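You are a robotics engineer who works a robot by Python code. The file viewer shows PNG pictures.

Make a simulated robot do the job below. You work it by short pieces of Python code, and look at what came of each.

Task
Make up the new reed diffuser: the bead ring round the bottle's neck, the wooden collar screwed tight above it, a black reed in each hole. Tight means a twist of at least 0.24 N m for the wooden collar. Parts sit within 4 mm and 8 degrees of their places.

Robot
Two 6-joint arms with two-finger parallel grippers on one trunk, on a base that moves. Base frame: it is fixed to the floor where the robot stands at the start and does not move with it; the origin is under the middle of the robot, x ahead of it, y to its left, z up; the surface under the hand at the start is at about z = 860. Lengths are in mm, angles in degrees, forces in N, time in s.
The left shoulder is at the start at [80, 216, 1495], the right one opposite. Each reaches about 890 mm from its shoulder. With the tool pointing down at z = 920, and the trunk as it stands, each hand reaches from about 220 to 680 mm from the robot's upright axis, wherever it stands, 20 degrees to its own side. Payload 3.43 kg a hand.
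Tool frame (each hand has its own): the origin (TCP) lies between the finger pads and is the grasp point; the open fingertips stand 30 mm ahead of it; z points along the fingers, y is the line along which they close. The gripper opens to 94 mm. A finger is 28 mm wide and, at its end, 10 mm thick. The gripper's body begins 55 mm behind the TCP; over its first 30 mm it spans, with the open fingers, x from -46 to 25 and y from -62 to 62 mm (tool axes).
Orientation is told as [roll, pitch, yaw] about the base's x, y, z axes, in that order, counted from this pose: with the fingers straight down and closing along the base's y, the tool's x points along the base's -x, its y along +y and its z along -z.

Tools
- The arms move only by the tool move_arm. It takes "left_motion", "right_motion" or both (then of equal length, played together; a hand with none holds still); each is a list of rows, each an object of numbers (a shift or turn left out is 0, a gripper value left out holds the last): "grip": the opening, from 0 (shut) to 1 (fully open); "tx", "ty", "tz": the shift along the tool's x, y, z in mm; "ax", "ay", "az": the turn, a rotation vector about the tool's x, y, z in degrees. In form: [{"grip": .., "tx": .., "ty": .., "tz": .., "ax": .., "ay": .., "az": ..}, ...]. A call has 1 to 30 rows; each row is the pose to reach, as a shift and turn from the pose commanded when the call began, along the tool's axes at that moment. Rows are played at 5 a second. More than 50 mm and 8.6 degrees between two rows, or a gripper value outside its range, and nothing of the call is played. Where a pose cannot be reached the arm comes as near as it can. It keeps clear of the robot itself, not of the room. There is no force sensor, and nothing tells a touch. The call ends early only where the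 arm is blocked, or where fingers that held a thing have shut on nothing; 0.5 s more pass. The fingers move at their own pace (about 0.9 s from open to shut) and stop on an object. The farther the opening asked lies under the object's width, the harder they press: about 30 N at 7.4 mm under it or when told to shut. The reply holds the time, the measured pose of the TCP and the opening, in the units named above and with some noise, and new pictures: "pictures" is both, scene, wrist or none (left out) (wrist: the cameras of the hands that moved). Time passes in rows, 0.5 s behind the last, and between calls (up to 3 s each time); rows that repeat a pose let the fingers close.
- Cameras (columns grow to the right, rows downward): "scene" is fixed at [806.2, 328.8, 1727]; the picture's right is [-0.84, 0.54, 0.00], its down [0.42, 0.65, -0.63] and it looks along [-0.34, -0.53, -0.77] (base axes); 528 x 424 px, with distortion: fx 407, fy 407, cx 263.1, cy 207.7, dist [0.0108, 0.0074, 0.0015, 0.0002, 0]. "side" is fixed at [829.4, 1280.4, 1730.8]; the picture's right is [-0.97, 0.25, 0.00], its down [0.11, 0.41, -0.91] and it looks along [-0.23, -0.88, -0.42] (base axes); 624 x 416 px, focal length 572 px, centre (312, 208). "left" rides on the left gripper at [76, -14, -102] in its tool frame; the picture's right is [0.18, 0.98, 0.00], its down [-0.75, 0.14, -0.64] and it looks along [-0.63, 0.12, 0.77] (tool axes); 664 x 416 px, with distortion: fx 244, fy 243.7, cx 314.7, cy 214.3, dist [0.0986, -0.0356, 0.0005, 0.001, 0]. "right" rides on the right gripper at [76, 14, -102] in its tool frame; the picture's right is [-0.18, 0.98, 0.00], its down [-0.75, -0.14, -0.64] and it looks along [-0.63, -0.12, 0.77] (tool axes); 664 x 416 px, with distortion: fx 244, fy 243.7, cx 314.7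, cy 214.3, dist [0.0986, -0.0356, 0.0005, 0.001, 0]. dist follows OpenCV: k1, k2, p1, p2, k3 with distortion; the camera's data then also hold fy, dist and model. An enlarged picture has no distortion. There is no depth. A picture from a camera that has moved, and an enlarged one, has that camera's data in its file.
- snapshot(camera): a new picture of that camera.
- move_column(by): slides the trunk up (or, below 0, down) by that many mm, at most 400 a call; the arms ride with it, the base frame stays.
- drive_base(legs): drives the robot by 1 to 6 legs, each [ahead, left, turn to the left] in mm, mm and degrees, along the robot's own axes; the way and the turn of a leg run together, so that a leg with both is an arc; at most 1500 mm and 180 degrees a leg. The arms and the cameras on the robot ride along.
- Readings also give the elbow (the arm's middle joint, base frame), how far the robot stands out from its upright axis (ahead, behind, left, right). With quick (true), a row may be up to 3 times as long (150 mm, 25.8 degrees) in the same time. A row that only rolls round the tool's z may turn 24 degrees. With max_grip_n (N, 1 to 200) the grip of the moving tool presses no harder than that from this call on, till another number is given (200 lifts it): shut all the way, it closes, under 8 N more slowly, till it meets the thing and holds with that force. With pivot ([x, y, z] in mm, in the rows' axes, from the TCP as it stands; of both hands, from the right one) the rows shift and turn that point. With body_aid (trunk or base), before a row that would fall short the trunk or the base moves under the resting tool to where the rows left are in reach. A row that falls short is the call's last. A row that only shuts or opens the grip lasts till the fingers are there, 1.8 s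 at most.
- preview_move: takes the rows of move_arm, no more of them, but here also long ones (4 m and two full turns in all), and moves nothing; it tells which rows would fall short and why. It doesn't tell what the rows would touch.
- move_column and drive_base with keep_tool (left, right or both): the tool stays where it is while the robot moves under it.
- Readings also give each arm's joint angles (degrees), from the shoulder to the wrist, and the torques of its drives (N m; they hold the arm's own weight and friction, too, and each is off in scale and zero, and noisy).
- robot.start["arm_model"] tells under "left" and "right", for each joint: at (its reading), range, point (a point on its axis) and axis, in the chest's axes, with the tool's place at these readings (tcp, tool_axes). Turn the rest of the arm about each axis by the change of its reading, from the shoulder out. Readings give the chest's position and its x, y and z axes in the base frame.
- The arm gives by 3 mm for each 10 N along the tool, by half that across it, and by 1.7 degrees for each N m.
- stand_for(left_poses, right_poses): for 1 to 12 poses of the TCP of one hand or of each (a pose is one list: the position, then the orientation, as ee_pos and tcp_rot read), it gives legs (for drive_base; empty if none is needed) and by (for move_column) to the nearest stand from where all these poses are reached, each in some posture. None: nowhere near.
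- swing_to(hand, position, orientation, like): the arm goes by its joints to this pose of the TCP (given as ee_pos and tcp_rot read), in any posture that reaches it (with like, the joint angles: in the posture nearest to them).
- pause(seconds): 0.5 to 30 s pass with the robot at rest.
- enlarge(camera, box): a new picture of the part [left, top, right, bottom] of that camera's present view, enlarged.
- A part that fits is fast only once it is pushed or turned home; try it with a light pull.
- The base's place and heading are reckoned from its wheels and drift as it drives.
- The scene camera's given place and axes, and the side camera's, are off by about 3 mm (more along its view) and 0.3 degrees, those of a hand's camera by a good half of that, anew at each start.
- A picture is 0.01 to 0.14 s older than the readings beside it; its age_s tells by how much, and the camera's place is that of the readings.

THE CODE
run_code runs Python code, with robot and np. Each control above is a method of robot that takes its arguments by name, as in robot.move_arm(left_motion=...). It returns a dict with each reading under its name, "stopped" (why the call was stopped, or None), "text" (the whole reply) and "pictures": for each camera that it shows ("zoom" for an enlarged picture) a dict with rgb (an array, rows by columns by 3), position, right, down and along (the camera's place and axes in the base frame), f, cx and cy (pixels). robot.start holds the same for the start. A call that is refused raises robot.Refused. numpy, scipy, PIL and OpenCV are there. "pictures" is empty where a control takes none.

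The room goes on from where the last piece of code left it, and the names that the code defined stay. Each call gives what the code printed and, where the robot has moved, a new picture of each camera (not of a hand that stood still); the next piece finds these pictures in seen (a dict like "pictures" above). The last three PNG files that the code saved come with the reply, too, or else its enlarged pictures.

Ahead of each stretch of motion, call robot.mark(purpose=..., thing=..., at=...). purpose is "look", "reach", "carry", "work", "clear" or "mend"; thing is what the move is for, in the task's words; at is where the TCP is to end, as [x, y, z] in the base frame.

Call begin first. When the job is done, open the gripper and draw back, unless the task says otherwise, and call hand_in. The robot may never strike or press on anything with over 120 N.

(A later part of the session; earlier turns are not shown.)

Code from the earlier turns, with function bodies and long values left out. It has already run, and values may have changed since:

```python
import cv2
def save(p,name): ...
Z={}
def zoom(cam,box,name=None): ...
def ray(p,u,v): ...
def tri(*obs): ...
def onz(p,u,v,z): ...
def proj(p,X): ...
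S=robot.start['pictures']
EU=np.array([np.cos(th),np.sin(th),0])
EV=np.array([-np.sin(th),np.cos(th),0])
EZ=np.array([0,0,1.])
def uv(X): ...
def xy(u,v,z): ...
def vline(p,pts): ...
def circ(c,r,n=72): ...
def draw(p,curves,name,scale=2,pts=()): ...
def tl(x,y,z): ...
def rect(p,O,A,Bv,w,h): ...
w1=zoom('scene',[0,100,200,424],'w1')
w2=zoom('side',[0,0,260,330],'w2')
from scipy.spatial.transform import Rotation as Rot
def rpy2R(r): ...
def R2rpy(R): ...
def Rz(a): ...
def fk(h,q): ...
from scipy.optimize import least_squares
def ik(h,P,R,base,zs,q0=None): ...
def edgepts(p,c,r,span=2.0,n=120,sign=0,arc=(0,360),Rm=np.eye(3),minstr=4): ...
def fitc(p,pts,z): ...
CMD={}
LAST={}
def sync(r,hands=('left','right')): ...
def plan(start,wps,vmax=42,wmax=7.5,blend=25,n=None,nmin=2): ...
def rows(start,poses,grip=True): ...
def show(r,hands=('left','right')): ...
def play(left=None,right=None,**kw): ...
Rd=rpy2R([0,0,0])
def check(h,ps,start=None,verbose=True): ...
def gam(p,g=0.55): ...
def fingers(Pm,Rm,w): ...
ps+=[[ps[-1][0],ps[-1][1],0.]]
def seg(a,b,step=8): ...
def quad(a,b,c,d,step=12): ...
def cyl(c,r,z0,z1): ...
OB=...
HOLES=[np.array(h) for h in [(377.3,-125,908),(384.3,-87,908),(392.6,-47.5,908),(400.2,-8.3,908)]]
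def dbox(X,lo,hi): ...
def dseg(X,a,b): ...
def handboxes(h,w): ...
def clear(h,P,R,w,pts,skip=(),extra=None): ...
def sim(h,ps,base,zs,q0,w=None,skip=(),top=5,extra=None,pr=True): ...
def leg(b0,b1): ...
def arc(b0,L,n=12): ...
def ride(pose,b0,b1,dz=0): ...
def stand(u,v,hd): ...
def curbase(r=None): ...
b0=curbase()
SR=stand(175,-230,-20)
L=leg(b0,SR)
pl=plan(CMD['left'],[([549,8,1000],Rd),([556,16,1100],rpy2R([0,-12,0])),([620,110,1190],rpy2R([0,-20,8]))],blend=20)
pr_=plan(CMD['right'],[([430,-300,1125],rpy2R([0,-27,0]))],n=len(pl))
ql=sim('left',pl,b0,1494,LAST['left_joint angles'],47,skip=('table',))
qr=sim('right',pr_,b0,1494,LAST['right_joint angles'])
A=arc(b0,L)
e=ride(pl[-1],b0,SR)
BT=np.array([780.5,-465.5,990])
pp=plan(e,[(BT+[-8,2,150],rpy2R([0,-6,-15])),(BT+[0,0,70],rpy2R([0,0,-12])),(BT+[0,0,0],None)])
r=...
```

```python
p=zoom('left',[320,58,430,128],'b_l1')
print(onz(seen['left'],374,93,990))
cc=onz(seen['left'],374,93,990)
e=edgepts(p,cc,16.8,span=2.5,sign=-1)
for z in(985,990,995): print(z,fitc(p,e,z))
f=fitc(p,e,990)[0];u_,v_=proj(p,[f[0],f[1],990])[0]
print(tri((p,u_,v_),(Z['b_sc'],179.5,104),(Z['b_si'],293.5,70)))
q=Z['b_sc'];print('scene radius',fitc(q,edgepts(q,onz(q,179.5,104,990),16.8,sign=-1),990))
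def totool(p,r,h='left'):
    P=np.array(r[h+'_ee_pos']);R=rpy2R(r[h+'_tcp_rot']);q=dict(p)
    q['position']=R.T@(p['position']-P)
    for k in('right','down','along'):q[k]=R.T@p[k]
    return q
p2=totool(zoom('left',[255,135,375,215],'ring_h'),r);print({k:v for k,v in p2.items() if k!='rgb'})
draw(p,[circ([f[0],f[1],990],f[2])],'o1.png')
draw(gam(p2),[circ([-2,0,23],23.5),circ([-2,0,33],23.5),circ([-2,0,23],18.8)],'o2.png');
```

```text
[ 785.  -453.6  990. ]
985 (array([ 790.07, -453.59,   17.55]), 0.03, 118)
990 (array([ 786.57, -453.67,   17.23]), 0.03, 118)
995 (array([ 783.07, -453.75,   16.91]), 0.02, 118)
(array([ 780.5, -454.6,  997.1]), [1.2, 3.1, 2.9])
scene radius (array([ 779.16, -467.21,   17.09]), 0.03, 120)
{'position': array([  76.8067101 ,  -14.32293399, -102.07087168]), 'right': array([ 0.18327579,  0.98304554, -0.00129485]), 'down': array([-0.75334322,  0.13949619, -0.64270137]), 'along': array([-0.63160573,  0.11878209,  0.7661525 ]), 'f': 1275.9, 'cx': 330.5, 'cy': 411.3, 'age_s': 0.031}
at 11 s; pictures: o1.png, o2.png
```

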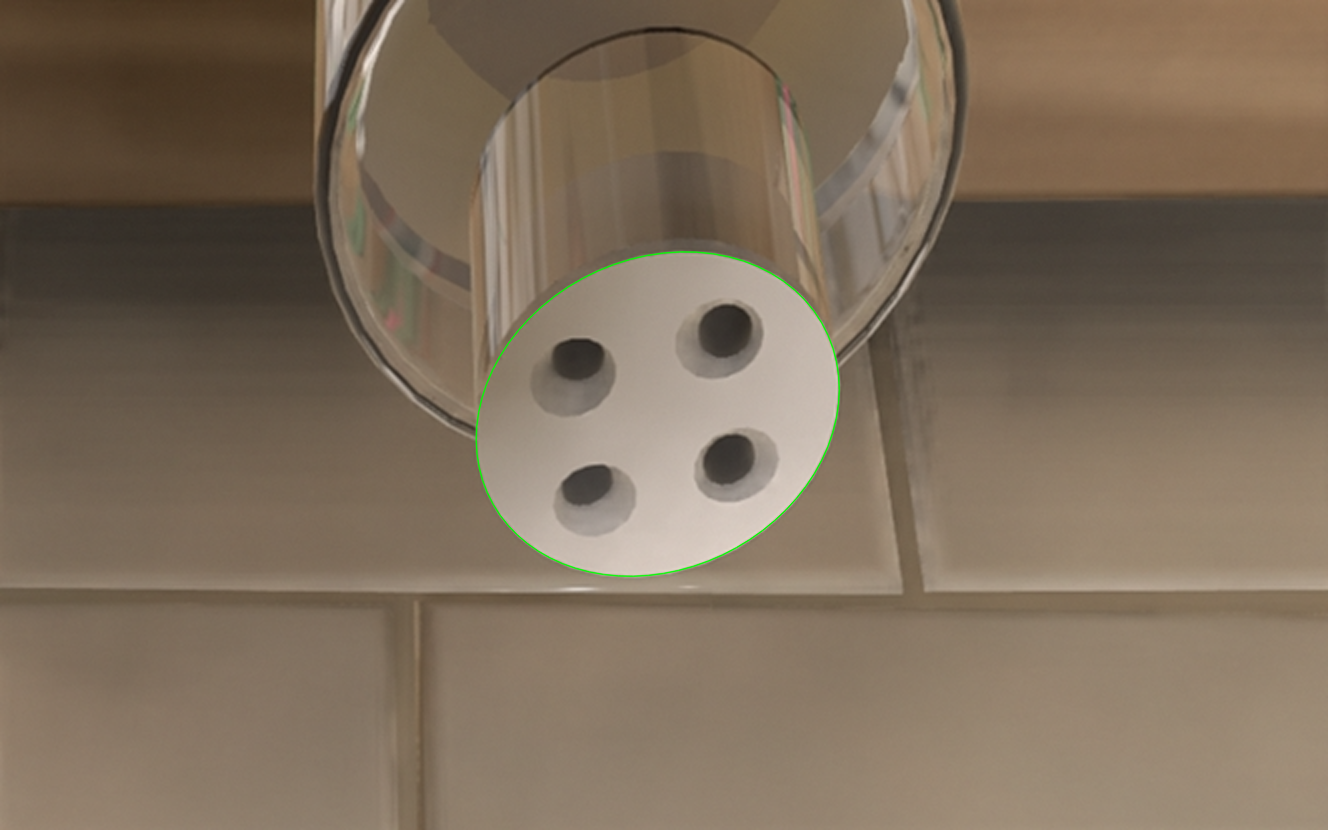

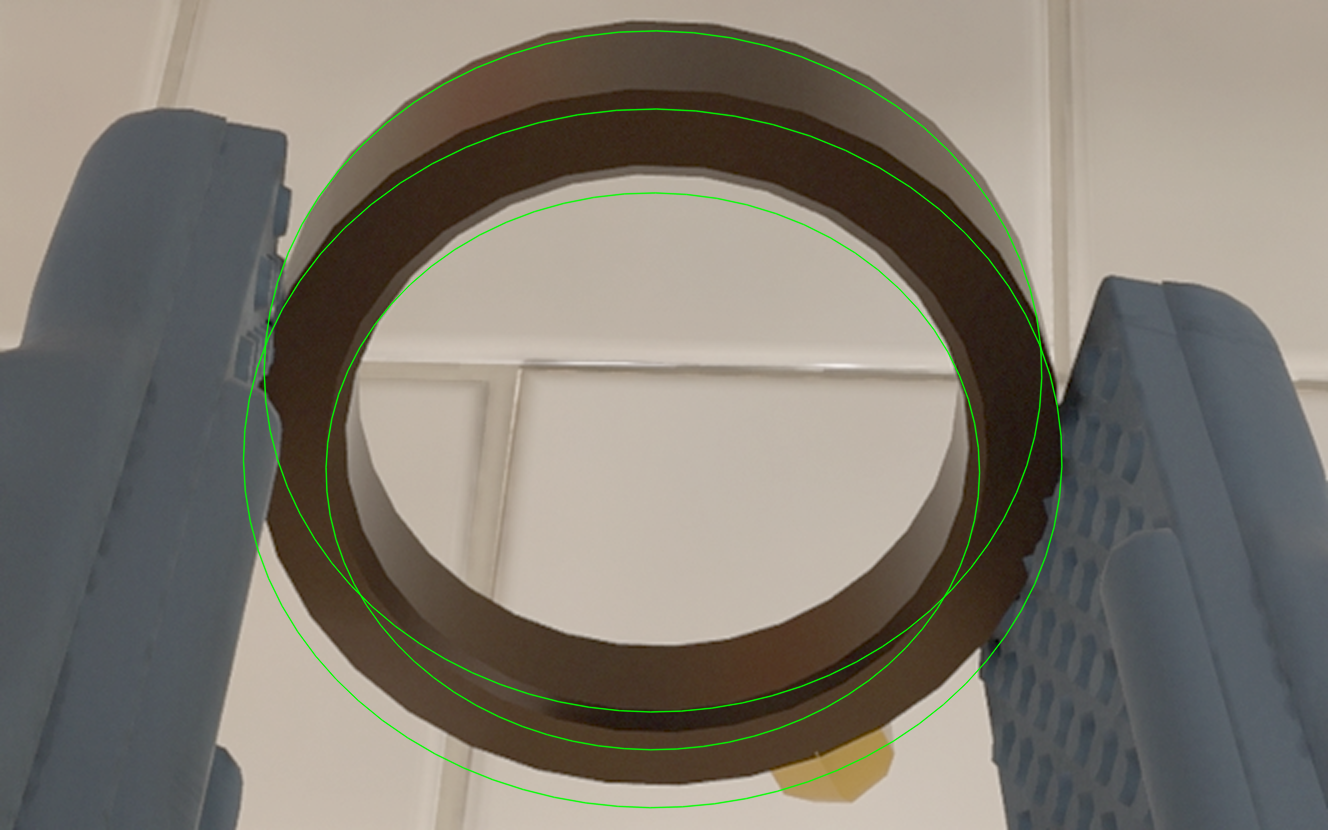

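```python
for h in('left','right'):
    t0=totool(S[h],robot.start,h);t1=totool(robot.snapshot(camera=h)['pictures'][h],r,h)
    for t in(t0,t1):print(h,t['position'].round(2),t['right'].round(4),t['down'].round(4),t['along'].round(4))
def fit3(p,sets,x0,f_scale=0.1):
    """sets: list of (pixels, dz, radius or index); shared axis along z"""
    D=[np.array([ray(p,u,v)[1] for u,v in s[0]]) for s in sets];o=np.array(p['position'])
    def f(x):
        out=[]
        for d,s in zip(D,sets):
            z=x[2]+s[1];P=o[:2]+d[:,:2]*((z-o[2])/d[:,2:3]);out.append(np.linalg.norm(P-x[:2],axis=1)-s[2])
        return np.concatenate(out)
    s=least_squares(f,x0,loss='cauchy',f_scale=f_scale);return s.x.round(2),round(float(np.median(np.abs(s.fun))),3)
g=gam(p2)
e1=np.vstack([edgepts(g,[-1.5,0.4,24.5],23.3,span=1.2,arc=(-60,60)),edgepts(g,[-1.5,0.4,24.5],23.3,span=1.2,arc=(160,245))])
e2=edgepts(g,[-1.5,0.4,33.5],23.3,span=1.2,arc=(-65,50),sign=1)
for z in(22,23,24,25,26): print(z,fitc(g,e1,z),[fitc(g,e2,z+dz)[0] for dz in(8,9,10)])
```

```text
left [  75.34  -14.27 -103.53] [1.834e-01 9.830e-01 4.000e-04] [-0.7547  0.141  -0.6408] [-0.6299  0.1173  0.7678]
left [  76.81  -14.32 -102.07] [ 0.1833  0.983  -0.0013] [-0.7533  0.1395 -0.6427] [-0.6316  0.1188  0.7662]
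right [  76.6    17.12 -103.63] [-0.1842  0.9829 -0.0012] [-0.7528 -0.1418 -0.6428] [-0.632  -0.1176  0.766 ]
right [  76.91   13.99 -103.61] [-1.819e-01  9.833e-01 -3.000e-04] [-0.7533 -0.1396 -0.6427] [-0.632  -0.1167  0.7661]
22 (array([ 0.12, -0.15, 22.86]), 0.03, 240) [array([ 0.59, -0.21, 22.7 ]), array([ 1.000e-02, -1.000e-01,  2.287e+01]), array([-0.57,  0.  , 23.05])]
23 (array([-0.5 , -0.03, 23.05]), 0.03, 240) [array([ 1.000e-02, -1.000e-01,  2.287e+01]), array([-0.57,  0.  , 23.05]), array([-1.14,  0.11, 23.22])]
24 (array([-1.12,  0.08, 23.23]), 0.03, 240) [array([-0.57,  0.  , 23.05]), array([-1.14,  0.11, 23.22]), array([-1.72,  0.22, 23.39])]
25 (array([-1.74,  0.2 , 23.42]), 0.03, 240) [array([-1.14,  0.11, 23.22]), array([-1.72,  0.22, 23.39]), array([-2.3 ,  0.32, 23.56])]
26 (array([-2.35,  0.31, 23.6 ]), 0.03, 240) [array([-1.72,  0.22, 23.39]), array([-2.3 ,  0.32, 23.56]), array([-2.87,  0.43, 23.73])]
at 11 s; pictures: none, as the robot has not moved
```

```python
def camT(h):
    s=-1 if h=='left' else 1
    al=np.array([-76,-s*14,92.4]);al=al/np.linalg.norm(al);ri=np.array([-s*14.1,76,0]);ri=ri/np.linalg.norm(ri)
    return dict(position=np.array([76.,s*14,-102]),right=ri,down=np.cross(al,ri),along=al)
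print(camT('left'),camT('right'))
def tz(h,box):
    p=zoom(h,box);q=dict(p);q.update(camT(h));return q
Ru=rpy2R([0,0,-12])
NK=np.array([785,-453.7,992.])
tgt=NK-Ru@np.array([-2.2,0.45,33.5+13])
pp=plan(CMD['left'],[(tgt+[-8,2,85],rpy2R([0,-5,-14])),(tgt,Ru)],vmax=32,blend=18)
if check('left',pp):
    r=play(left=pp)
    p=tz('left',[255,120,385,215]);zoom('side',[168,160,228,215],'s1');zoom('scene',[65,135,130,205],'s2')
```

```text
{'position': array([  76.,  -14., -102.]), 'right': array([0.18241354, 0.9832219 , 0.        ]), 'down': array([-0.75421193,  0.13992616, -0.64154841]), 'along': array([-0.63093334,  0.11622456,  0.76708211])} {'position': array([  76.,   14., -102.]), 'right': array([-0.18241354,  0.9832219 ,  0.        ]), 'down': array([-0.75421193, -0.13992616, -0.64154841]), 'along': array([-0.63093334, -0.11622456,  0.76708211])}
9 rows: every row is in reach
t 13.5 stopped None base [118.7, -258.6, -31.9] chest [120.7, -258.2, 1495.7]
left [781.3, -457.2, 1037.4] [0.0, 0.1, -12.0] w 45.1 q [-3.4, 41.5, 0.0, 54.3, -0.1, -95.8, 23.3] tau [-0.88, 19.57, 0.06, 6.48, -0.13, -0.05, 0.17]
 err [-1.5 -3.5 -1.1]
at 14 s; pictures: scene, right, left, side, 060_zoom.png, 061_zoom.png, 062_zoom.png
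```

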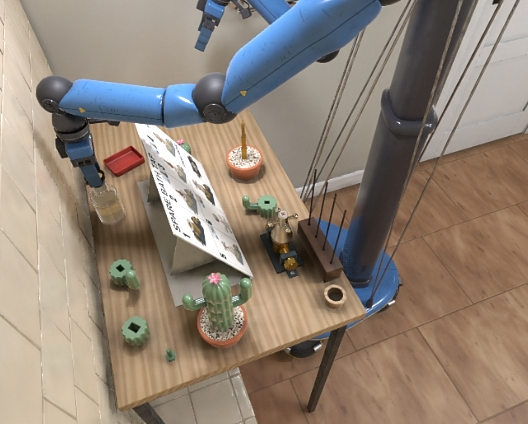

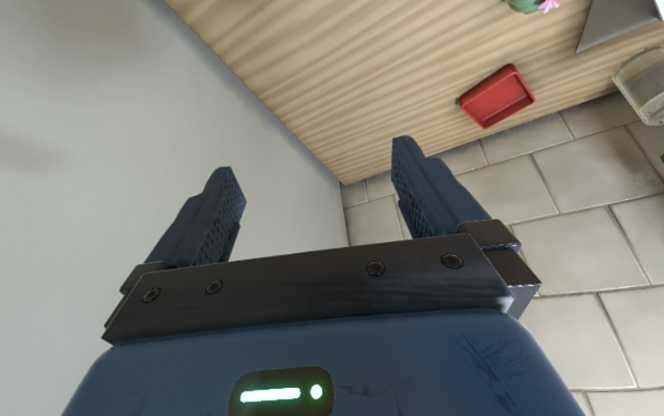

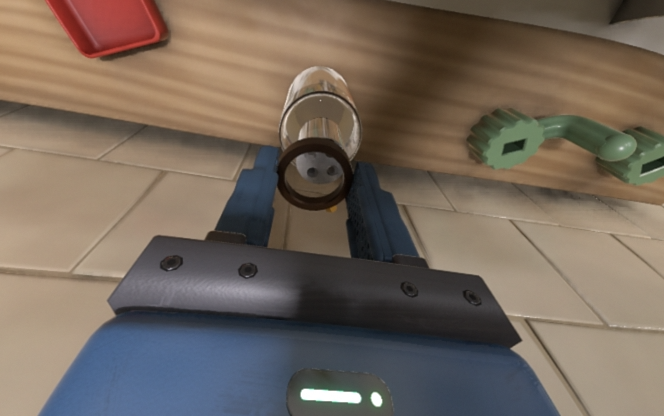

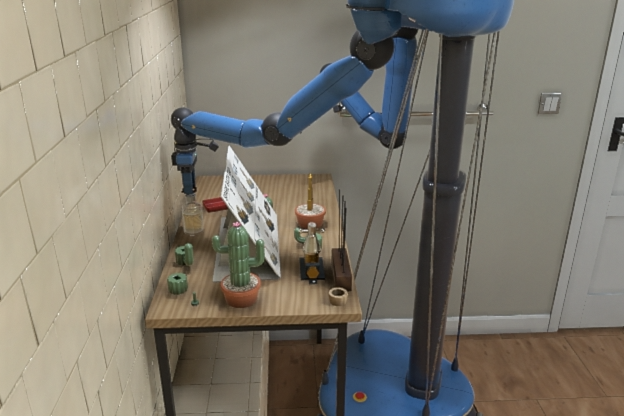

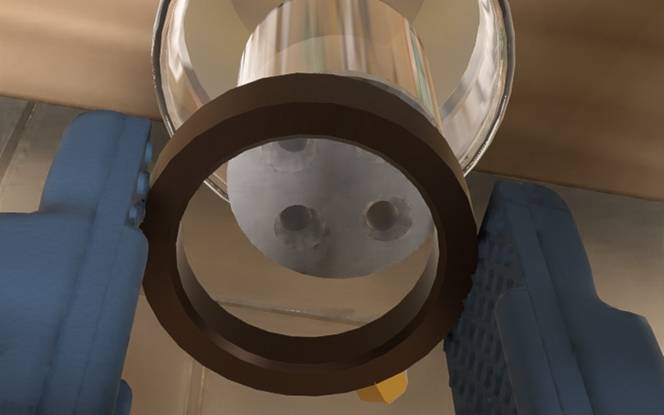

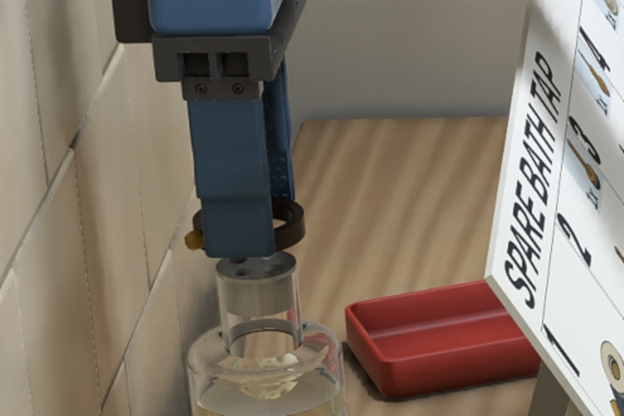

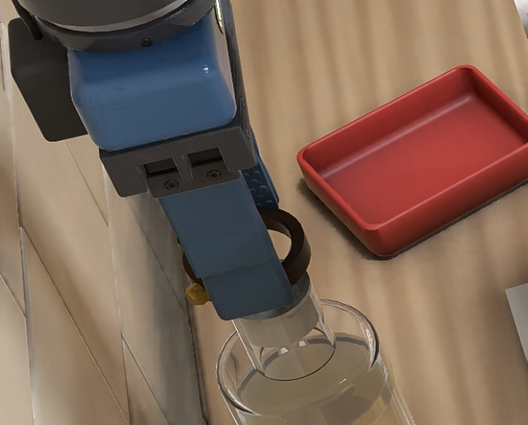

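```python
man=np.array([(228,186),(236,217),(255,246),(290,270),(338,278),(385,270),(418,251)],float)
for z in(43,45,47,49):print(z,fitc(p,man,z))
f=fitc(p,man,46)[0]
pb=dict(p);d=p['rgb'].astype(float);pb['rgb']=np.repeat(np.clip(128+(d[...,2]-d[...,0])*5,0,255)[...,None],3,2)
e=edgepts(pb,[f[0],f[1],46],f[2],span=1.2,arc=(120,275),sign=-1,minstr=2)
for z in(43,45,47,49):print(z,fitc(p,e,z))
g=gam(p)
e1=np.vstack([edgepts(g,[-2.2,0.45,24.5],23.3,span=1.0,arc=(-60,60)),edgepts(g,[-2.2,0.45,24.5],23.3,span=1.0,arc=(160,245))])
print('ring',fitc(p,e1,24.5))
Nsi=onz(Z['b_si'],293.5,70,990);Nsc=onz(Z['b_sc'],179.5,104,990)
for nm,N,o in(('s1',Nsi,'o1.png'),('s2',Nsc,'o2.png')):
    c=N-3*EV
    draw(gam(Z[nm],.7),[circ(N,17),circ(c+[0,0,12],23.3),circ(c+[0,0,21],23.3)],o)
```

```text
43 (array([ 1.08,  4.5 , 16.78]), 0.08, 7)
45 (array([ 0.04,  4.75, 17.01]), 0.08, 7)
47 (array([-1.  ,  5.01, 17.24]), 0.08, 7)
49 (array([-2.03,  5.26, 17.48]), 0.08, 7)
43 (array([ 1.23,  4.12, 16.57]), 0.04, 120)
45 (array([ 0.2 ,  4.37, 16.8 ]), 0.04, 120)
47 (array([-0.83,  4.62, 17.03]), 0.04, 120)
49 (array([-1.87,  4.87, 17.25]), 0.04, 120)
ring (array([-2.01,  0.03, 23.29]), 0.03, 240)
at 14 s; pictures: o1.png, o2.png
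```

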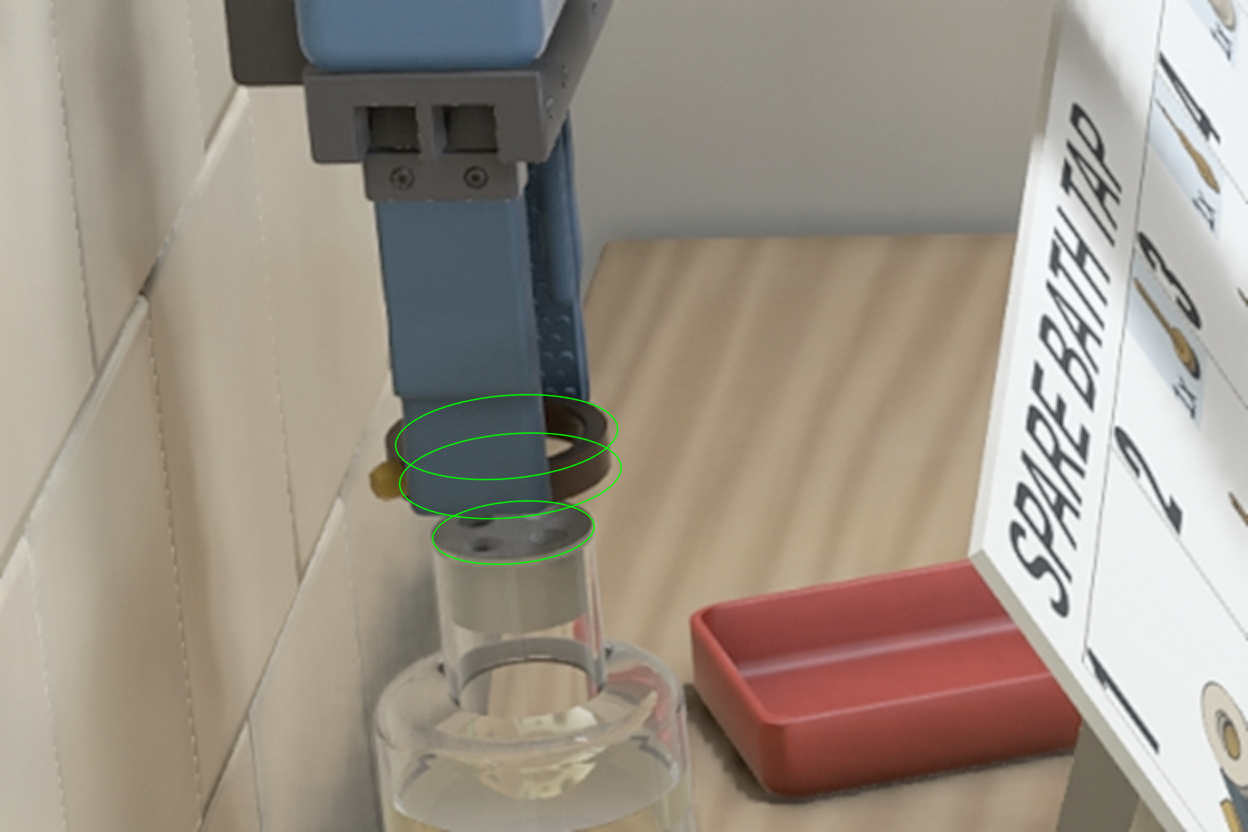

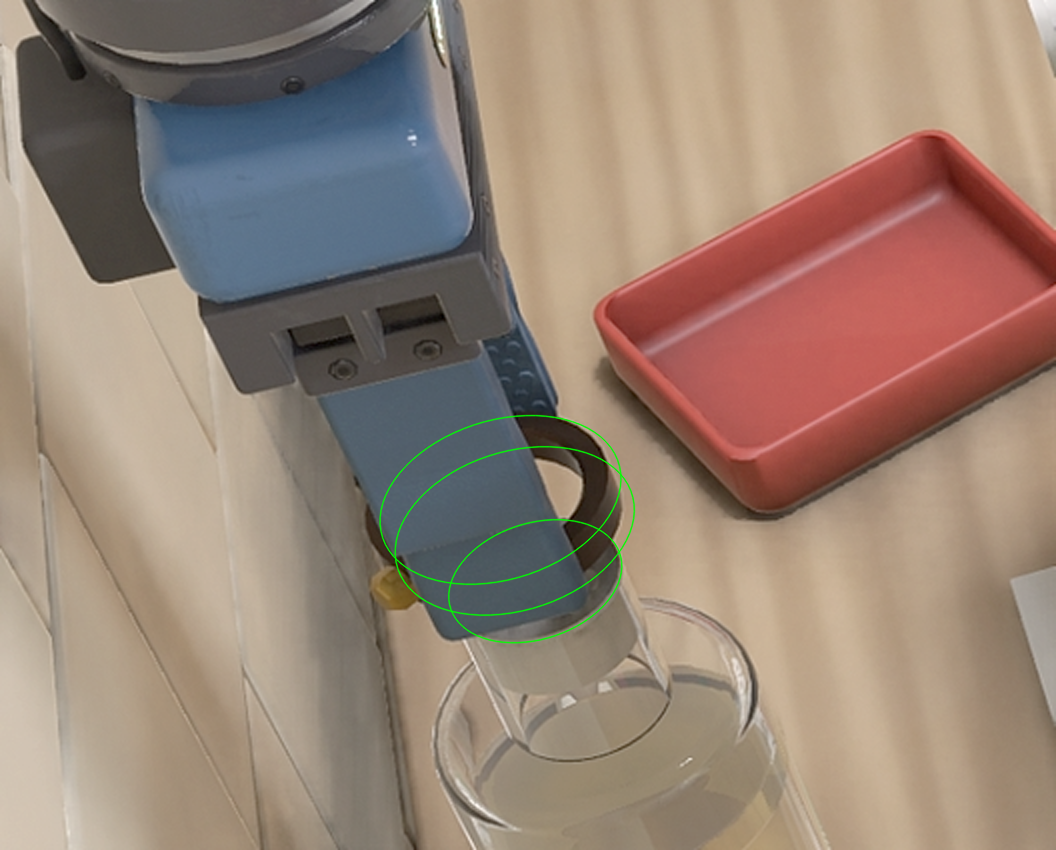

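```python
def rel(h,t,a=(0,0,0),g=None):
    P,R,G=CMD[h];return (P+R@np.array(t,float),R@Rot.from_rotvec(a,degrees=True).as_matrix(),G if g is None else g)
r=play(left=plan(CMD['left'],[rel('left',[2.3,4.45,8])],n=2))
p=tz('left',[255,120,385,215]);zoom('side',[168,160,228,215],'s1');zoom('scene',[65,135,130,205],'s2')
pb=dict(p);d=p['rgb'].astype(float);pb['rgb']=np.repeat(np.clip(128+(d[...,2]-d[...,0])*5,0,255)[...,None],3,2)
e=edgepts(pb,[-2,0,36.5],16.9,span=1.5,arc=(130,250),sign=-1,minstr=2)
for z in(35,36,37,38):print(z,fitc(p,e,z))
draw(gam(p),[circ([-2,0,36.5],16.9),circ([-2,0,24.5],23.3)],'o3.png')
for nm,N,o in(('s1',Nsi,'o1.png'),('s2',Nsc,'o2.png')):
    draw(gam(Z[nm],.7),[circ(N,17),circ(N+[0,0,3],23.3),circ(N+[0,0,12],23.3)],o)
```

```text
t 14.3 stopped None base [118.7, -258.6, -31.9] chest [120.7, -257.9, 1495.7]
left [782.1, -451.6, 1028.7] [0.0, 0.1, -12.0] w 45.1 q [-3.0, 40.6, 0.0, 54.4, -0.1, -95.1, 22.9] tau [-0.78, 19.08, 0.1, 6.25, -0.17, 0.05, 0.18]
 err [ 0.7 -2.7 -1.8]
35 (array([-0.82, -0.98, 16.55]), 0.02, 120)
36 (array([-1.38, -0.88, 16.68]), 0.02, 120)
37 (array([-1.94, -0.79, 16.8 ]), 0.02, 120)
38 (array([-2.5 , -0.69, 16.92]), 0.02, 120)
at 14 s; pictures: scene, left, side, o3.png, o1.png, o2.png
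```

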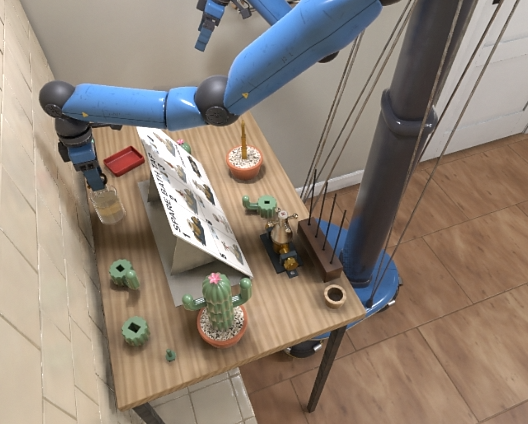

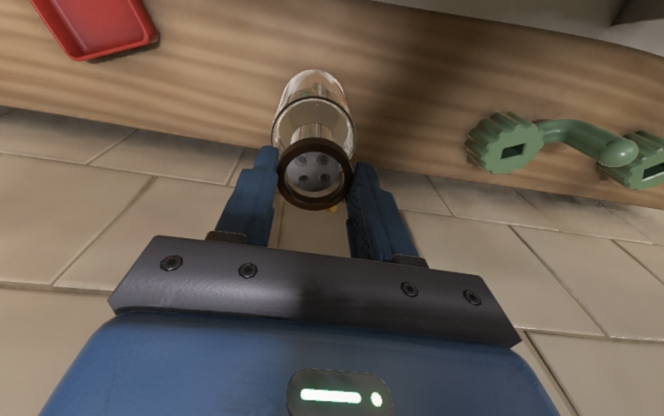

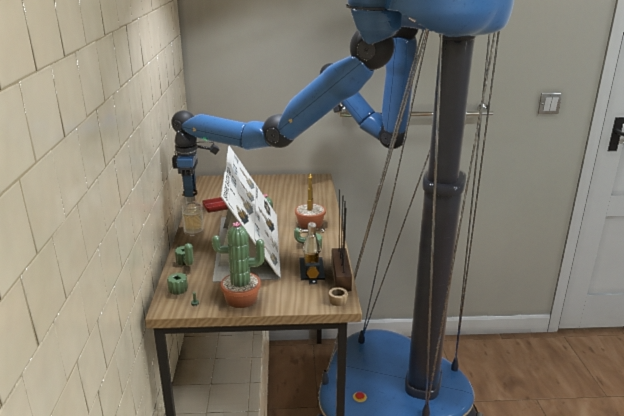

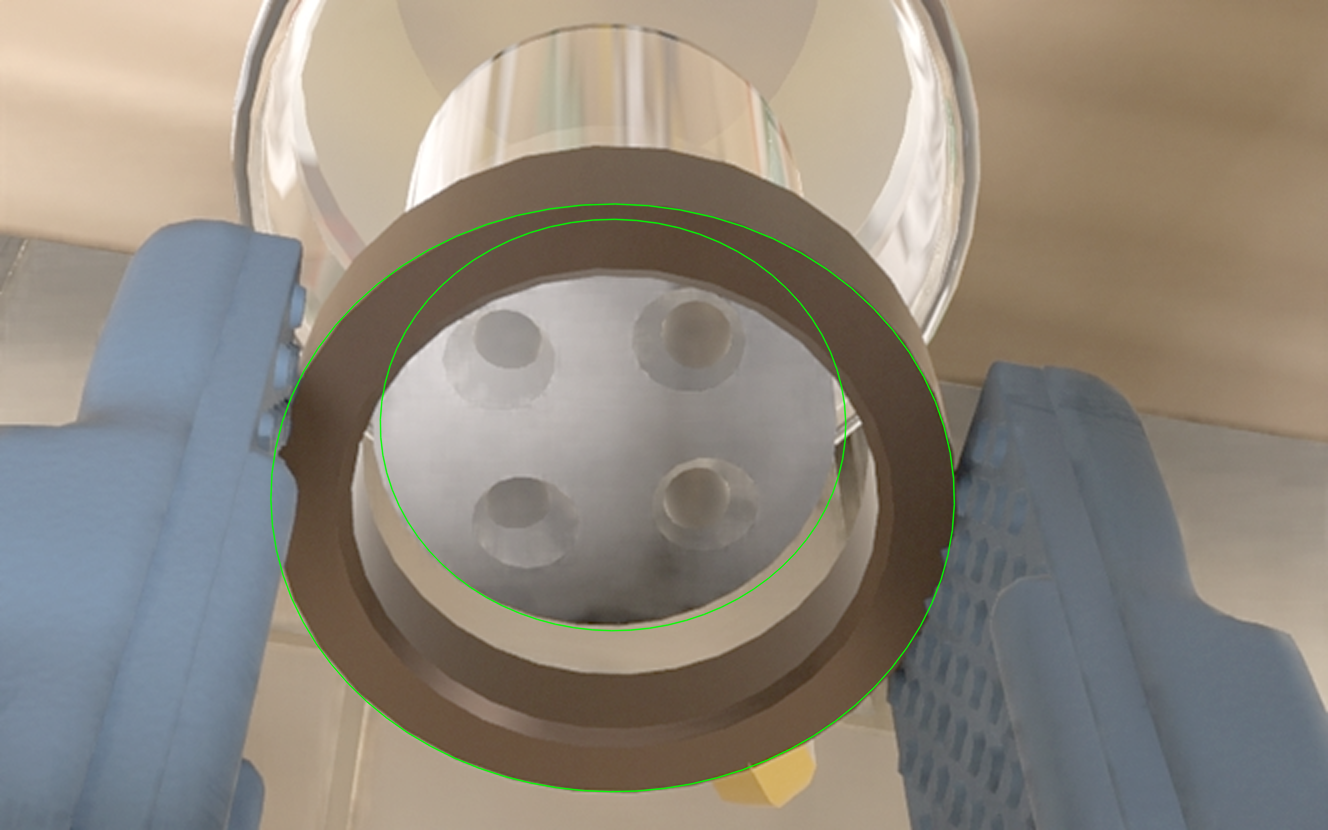

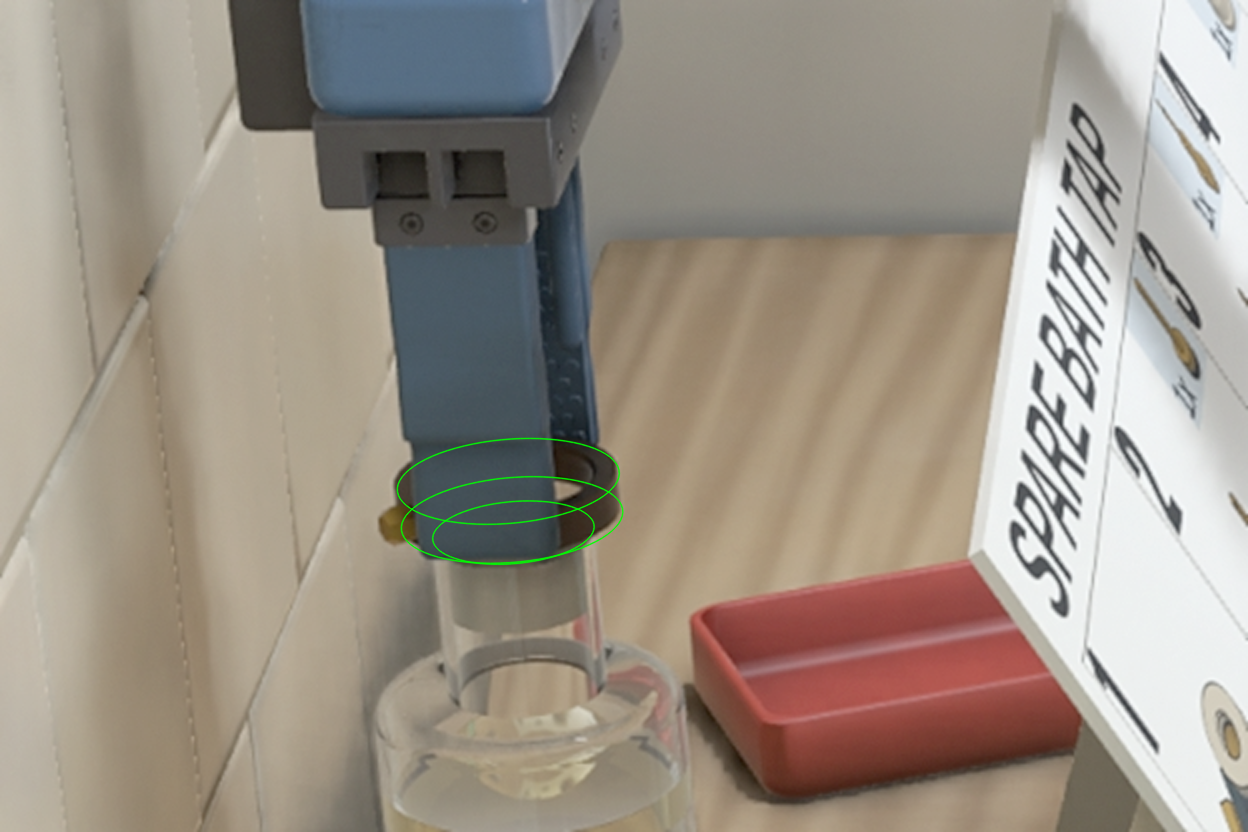

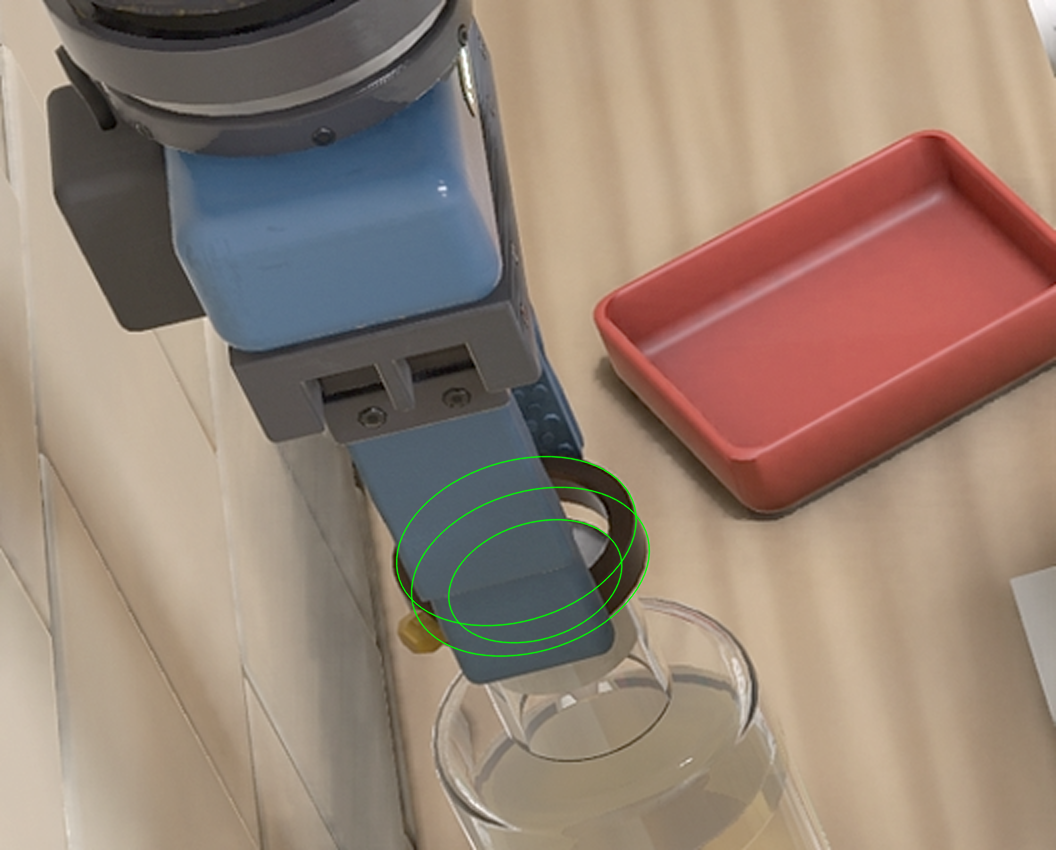

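```python
ps=[list(rel('left',[0.3,-0.6,z])) for z in(1.5,5,12,22,30,34)]
if check('left',ps):
    r=play(left=ps)
    p=tz('left',[255,120,385,215]);zoom('side',[168,180,228,235],'s1');zoom('scene',[70,160,135,230],'s2')
```

```text
6 rows: every row is in reach
t 16.4 stopped None base [118.7, -258.6, -31.9] chest [120.8, -258.4, 1495.7]
left [780.3, -450.5, 995.9] [0.0, 0.0, -12.0] w 45.1 q [-2.9, 40.8, 0.0, 48.2, -0.1, -88.9, 22.8] tau [0.37, 18.9, 0.26, 5.88, -0.23, -0.27, 0.13]
 err [-0.7 -1.1 -0.6]
at 16 s; pictures: scene, left, side, 071_zoom.png, 072_zoom.png, 073_zoom.png
```

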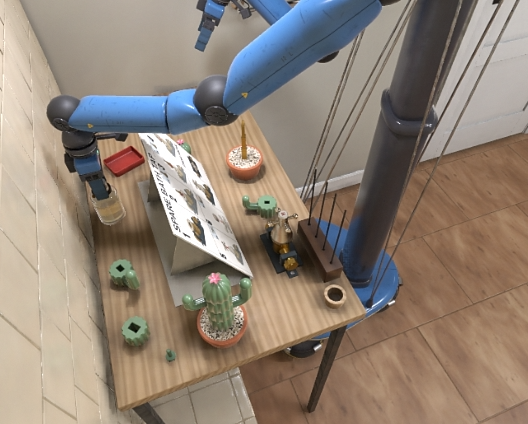

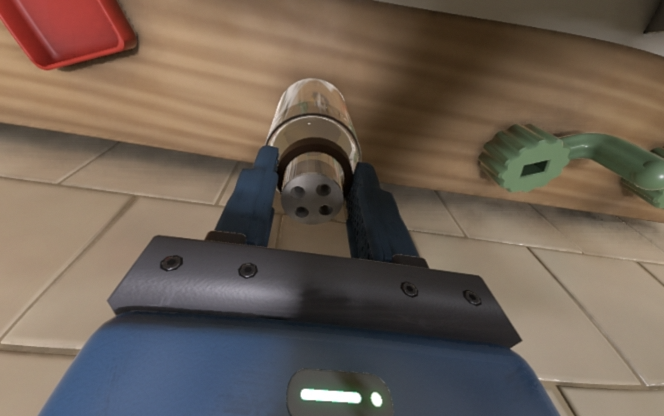

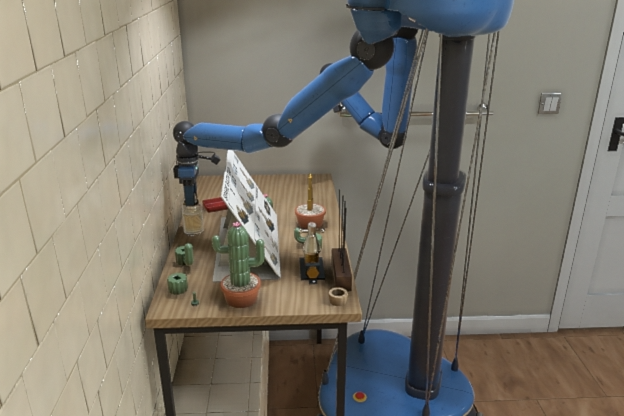

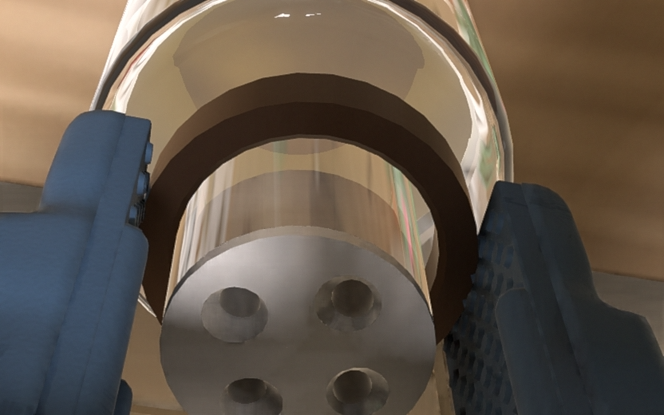

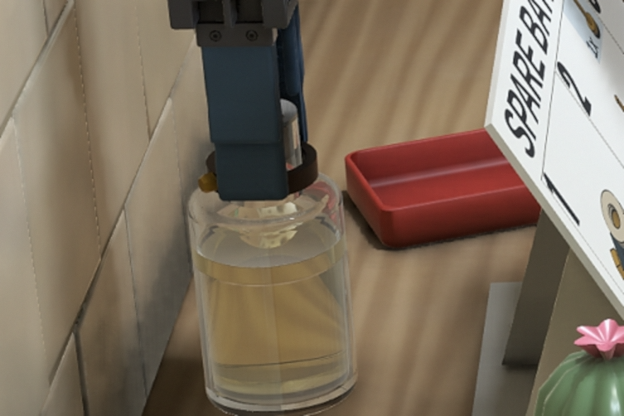

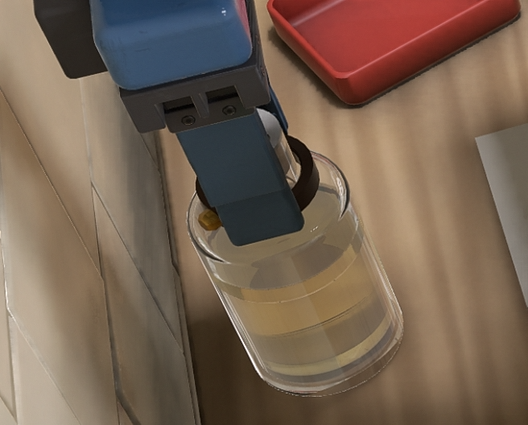

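```python
pw=zoom('left',[0,110,664,330],'wall_l2')
ims=[rect(p,xy(934,-100,1000),-EV,-EZ,420,200) for p in (Z['b_l1'],pw,w1,w2)]
save(cv2.resize(np.vstack([np.hstack(ims[:2]),np.hstack(ims[2:])]),None,fx=1.5,fy=1.5),'o1.png')
print('neck',uv(CMD['left'][0]+CMD['left'][1]@[-2,0,2]))
b1=curbase();SP=stand(115,-62,5);L2=leg(b1,SP);print(b1,SP,L2)
trav=ride([np.array([620,110,1190.]),rpy2R([0,-20,8]),68],b0,b1)
st=[CMD['left'][0],CMD['left'][1],68]
up=plan(st,[(st[0]+[0,0,50],None),(st[0]+[-8,0,130],rpy2R([0,-5,-14])),trav],blend=18)
q=sim('left',up,b1,1495,LAST['left_joint angles'])
A=arc(b1,L2);sim('left',[ride(trav,b1,b) for b in A],A,1495,q[-1]);sim('right',[ride(CMD['right'],b1,b) for b in A],A,1495,LAST['right_joint angles'])
e=ride(trav,b1,SP);print(uv(e[0]),uv(ride(CMD['right'],b1,SP)[0]))
Rc=rpy2R([0,0,-78])
def Rt(beta,tilt=0,az=0):
    """yaw beta from the table's depth axis; fingers lean by tilt toward azimuth az"""
    ax=Rz(az-12)@np.array([0,-1.,0]);return Rot.from_rotvec(ax*np.radians(tilt)).as_matrix()@rpy2R([0,0,beta-12])
dn=plan(e,[(xy(560,150,1110),Rt(-20,20)),(xy(445,155,980),Rt(-60,0)),(xy(413.5,142,940),Rt(-66)),(xy(413.5,142,900),None)],blend=20)
sim('left',dn,SP,1495,q[-1],top=7);
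```

```text
neck [ 859.4 -277.2  994.5]
(120.8, -258.4, -31.938575210350596) (99.59644925368657, -84.55499568953827, -7.0) [-78.5525551405208, 158.08234149753847, 24.938575210350596]
left ikerr 0 qmin [ -13.7   31.1    0.    50.    -7.8 -111.7   17.6] qmax [ -2.8  40.7   0.   99.5  -0.  -90.6  22.7] 
   [('card', (27, 'cam', 0)), ('wall', (30, 'box', 0)), ('strut', (39, 'cam', 0)), ('table', (116, 'f+', 0)), ('tray', (137, 'f-', 0))]
left ikerr 0 qmin [ -13.7   31.1    0.    99.5   -7.8 -111.7   17.6] qmax [ -13.7   31.1    0.    99.5   -7.8 -111.7   17.6] 
   [('card', (41, 'f-', 10)), ('reed4', (48, 'upper', 9)), ('reed3', (53, 'upper', 8)), ('reed2', (61, 'upper', 7)), ('cactus', (70, 'f+', 11))]
right ikerr 0 qmin [  17.8   -5.1    0.   135.9    8.3 -104.7  -13.9] qmax [  17.8   -5.1    0.   135.9    8.3 -104.7  -13.9] 
   [('spike', (99, 'f+', 9)), ('card', (112, 'f-', 11)), ('bar', (124, 'body', 0)), ('strut', (131, 'f+', 11)), ('cact2', (189, 'f-', 9))]
[ 722.5  102.7 1190. ] [ 568.7 -321.1 1127.9]
left ikerr 0 qmin [ -13.4  -18.5    0.   101.5   -7.5 -112.4  -61.7] qmax [ -5.2  29.5   0.  127.2   1.8 -90.4  15.6] 
   [('table', (10, 'f+', 14)), ('edge', (12, 'f-', 14)), ('block', (15, 'f-', 13)), ('reed4', (24, 'fore', 14)), ('cactus', (31, 'f-', 3)), ('card', (45, 'f-', 0)), ('reed3', (59, 'box', 14))]
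at 16 s; pictures: o1.png
```

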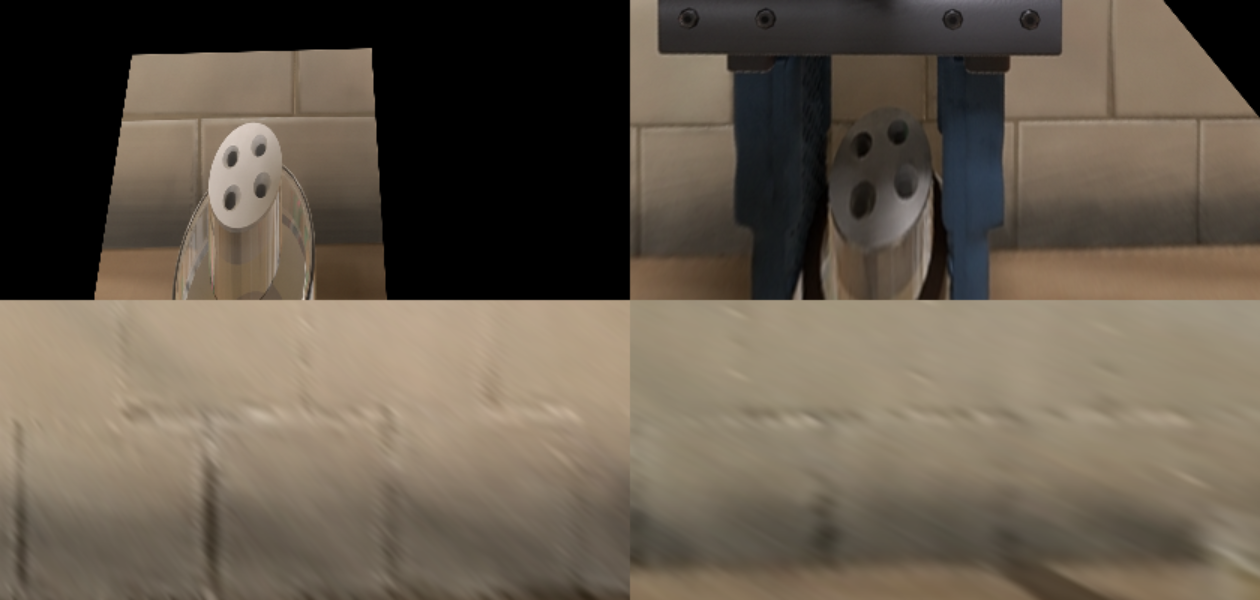

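```python
robot.mark(purpose='clear',thing='bead ring',at=trav[0].round(1).tolist())
ps=[st]+up
if check('left',ps):
    r=play(left=ps)
    if r['stopped'] is None and abs(r['left_ee_pos'][2]-1190)<6:
        robot.mark(purpose='reach',thing='wooden collar',at=[434,53,900])
        r=robot.drive_base(legs=[L2]);show(r);sync(r);print(curbase(),uv(r['left_ee_pos']))
        zoom('scene',[80,168,140,228],'b_sc2');zoom('side',[160,186,226,240],'b_si2')
```

```text
9 rows: every row is in reach
t 19.5 stopped None base [118.8, -258.6, -31.9] chest [120.9, -258.0, 1495.7]
left [705.0, -493.9, 1189.6] [0.1, -20.0, -23.9] w 68.1 q [-13.8, 31.1, 0.0, 99.3, -8.0, -111.6, 17.6] tau [-0.13, 16.74, 0.29, 5.32, -0.15, 0.45, 0.16]
 err [-0.3 -2.1 -0.4]
t 21.8 stopped None base [98.8, -84.8, -7.4] chest [100.0, -80.5, 1495.7]
left [728.8, -56.2, 1189.8] [0.0, -20.0, 0.3] w 68.1 q [-13.8, 31.2, 0.0, 99.2, -7.9, -111.6, 17.7] tau [-0.7, 15.72, 0.27, 5.62, -0.13, 0.45, 0.15]
right [486.8, -435.0, 1127.7] [0.0, -27.0, -7.7] w 94.0 q [18.1, -4.9, 0.0, 135.5, 8.5, -104.7, -14.0] tau [-0.64, 5.98, -0.07, 8.99, 0.03, 0.87, 0.01]
(100.0, -80.5, -7.712779609748443) [ 724.6   96.6 1189.8]
at 22 s; pictures: scene, right, left, side, 079_zoom.png, 080_zoom.png
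```

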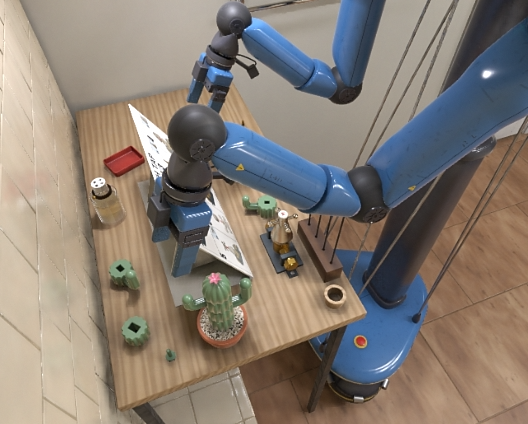

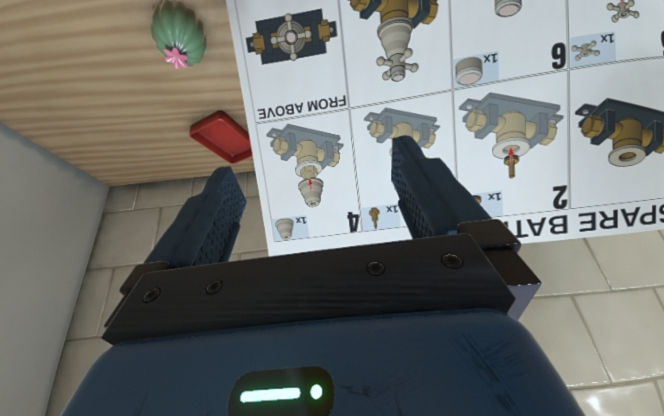

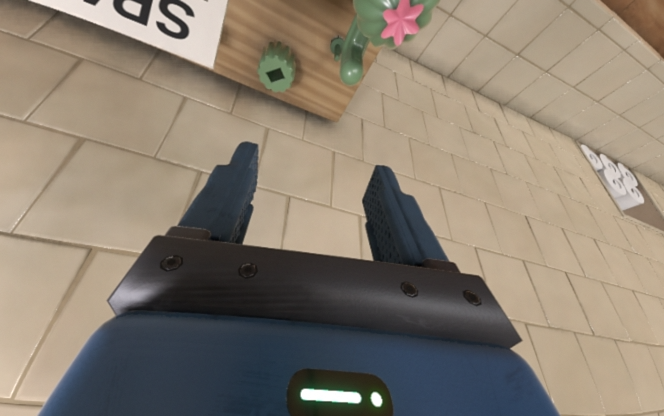

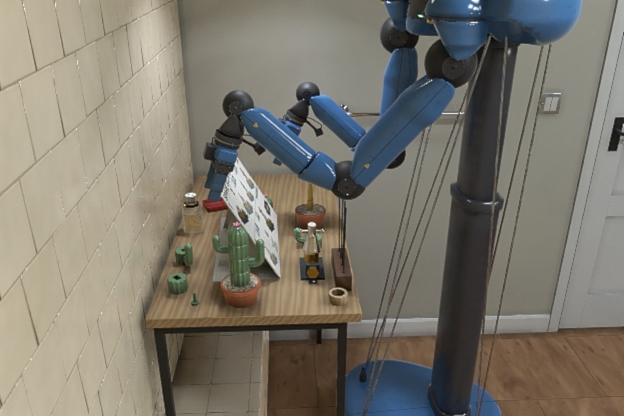

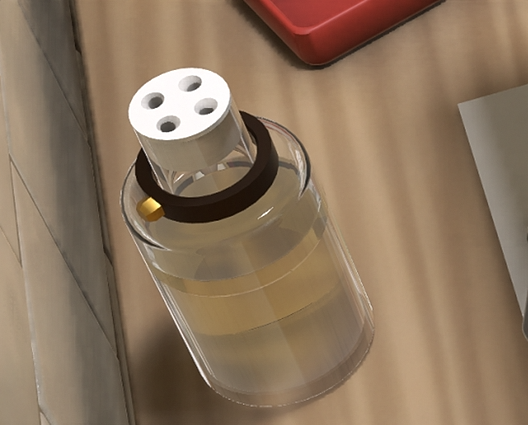

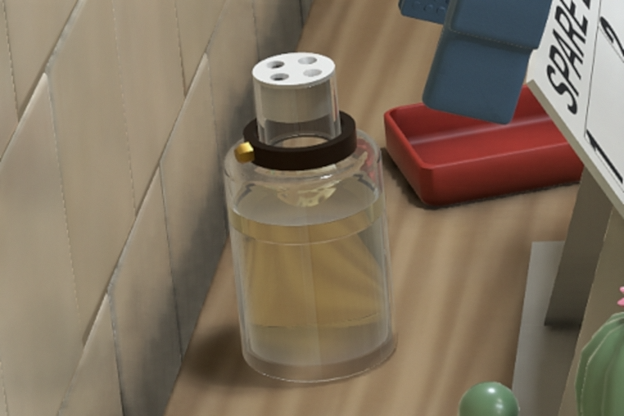

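```python
ds=[]
for a_,b_,z in[((299,163),(401,20),1085),((159,190),(213,68),1120),((297,214),(336,122),860)]:
    d=onz(seen['left'],*b_,z)-onz(S['left'],*a_,z);ds.append(d);print(d,uv(d))
DEL=np.mean(ds[:2],0)
CO=np.array([434.3,53.5,887])+DEL
dn=plan(CMD['left'],[(xy(560,150,1112)+DEL,Rt(-20,21)),(xy(447,156,1000)+DEL,Rt(-58,0)),([CO[0],CO[1],950],Rt(-66))],blend=20)
if np.linalg.norm(DEL)<15 and check('left',dn):
    r=play(left=dn)
    p=tz('left',[235,90,405,200]);zoom('side',[300,180,380,315]);
```

```text
[-0.6  0.4  0. ] [-0.7  0.3  0. ]
[-0.2 10.1  0. ] [-2.3  9.8  0. ]
[0.3 2.7 0. ] [-0.3  2.7  0. ]
14 rows: every row is in reach
t 25.0 stopped None base [98.8, -85.2, -7.4] chest [99.7, -83.4, 1495.0]
left [434.4, 56.7, 947.9] [-0.1, 0.2, -78.2] w 68.1 q [-7.9, -19.2, 0.0, 118.3, -0.2, -99.2, -62.5] tau [0.16, 0.66, 0.18, 6.47, -0.07, -0.07, 0.16]
 err [ 0.5 -2.1 -2.1]
at 25 s; pictures: scene, left, side, 084_zoom.png, 085_zoom.png
```

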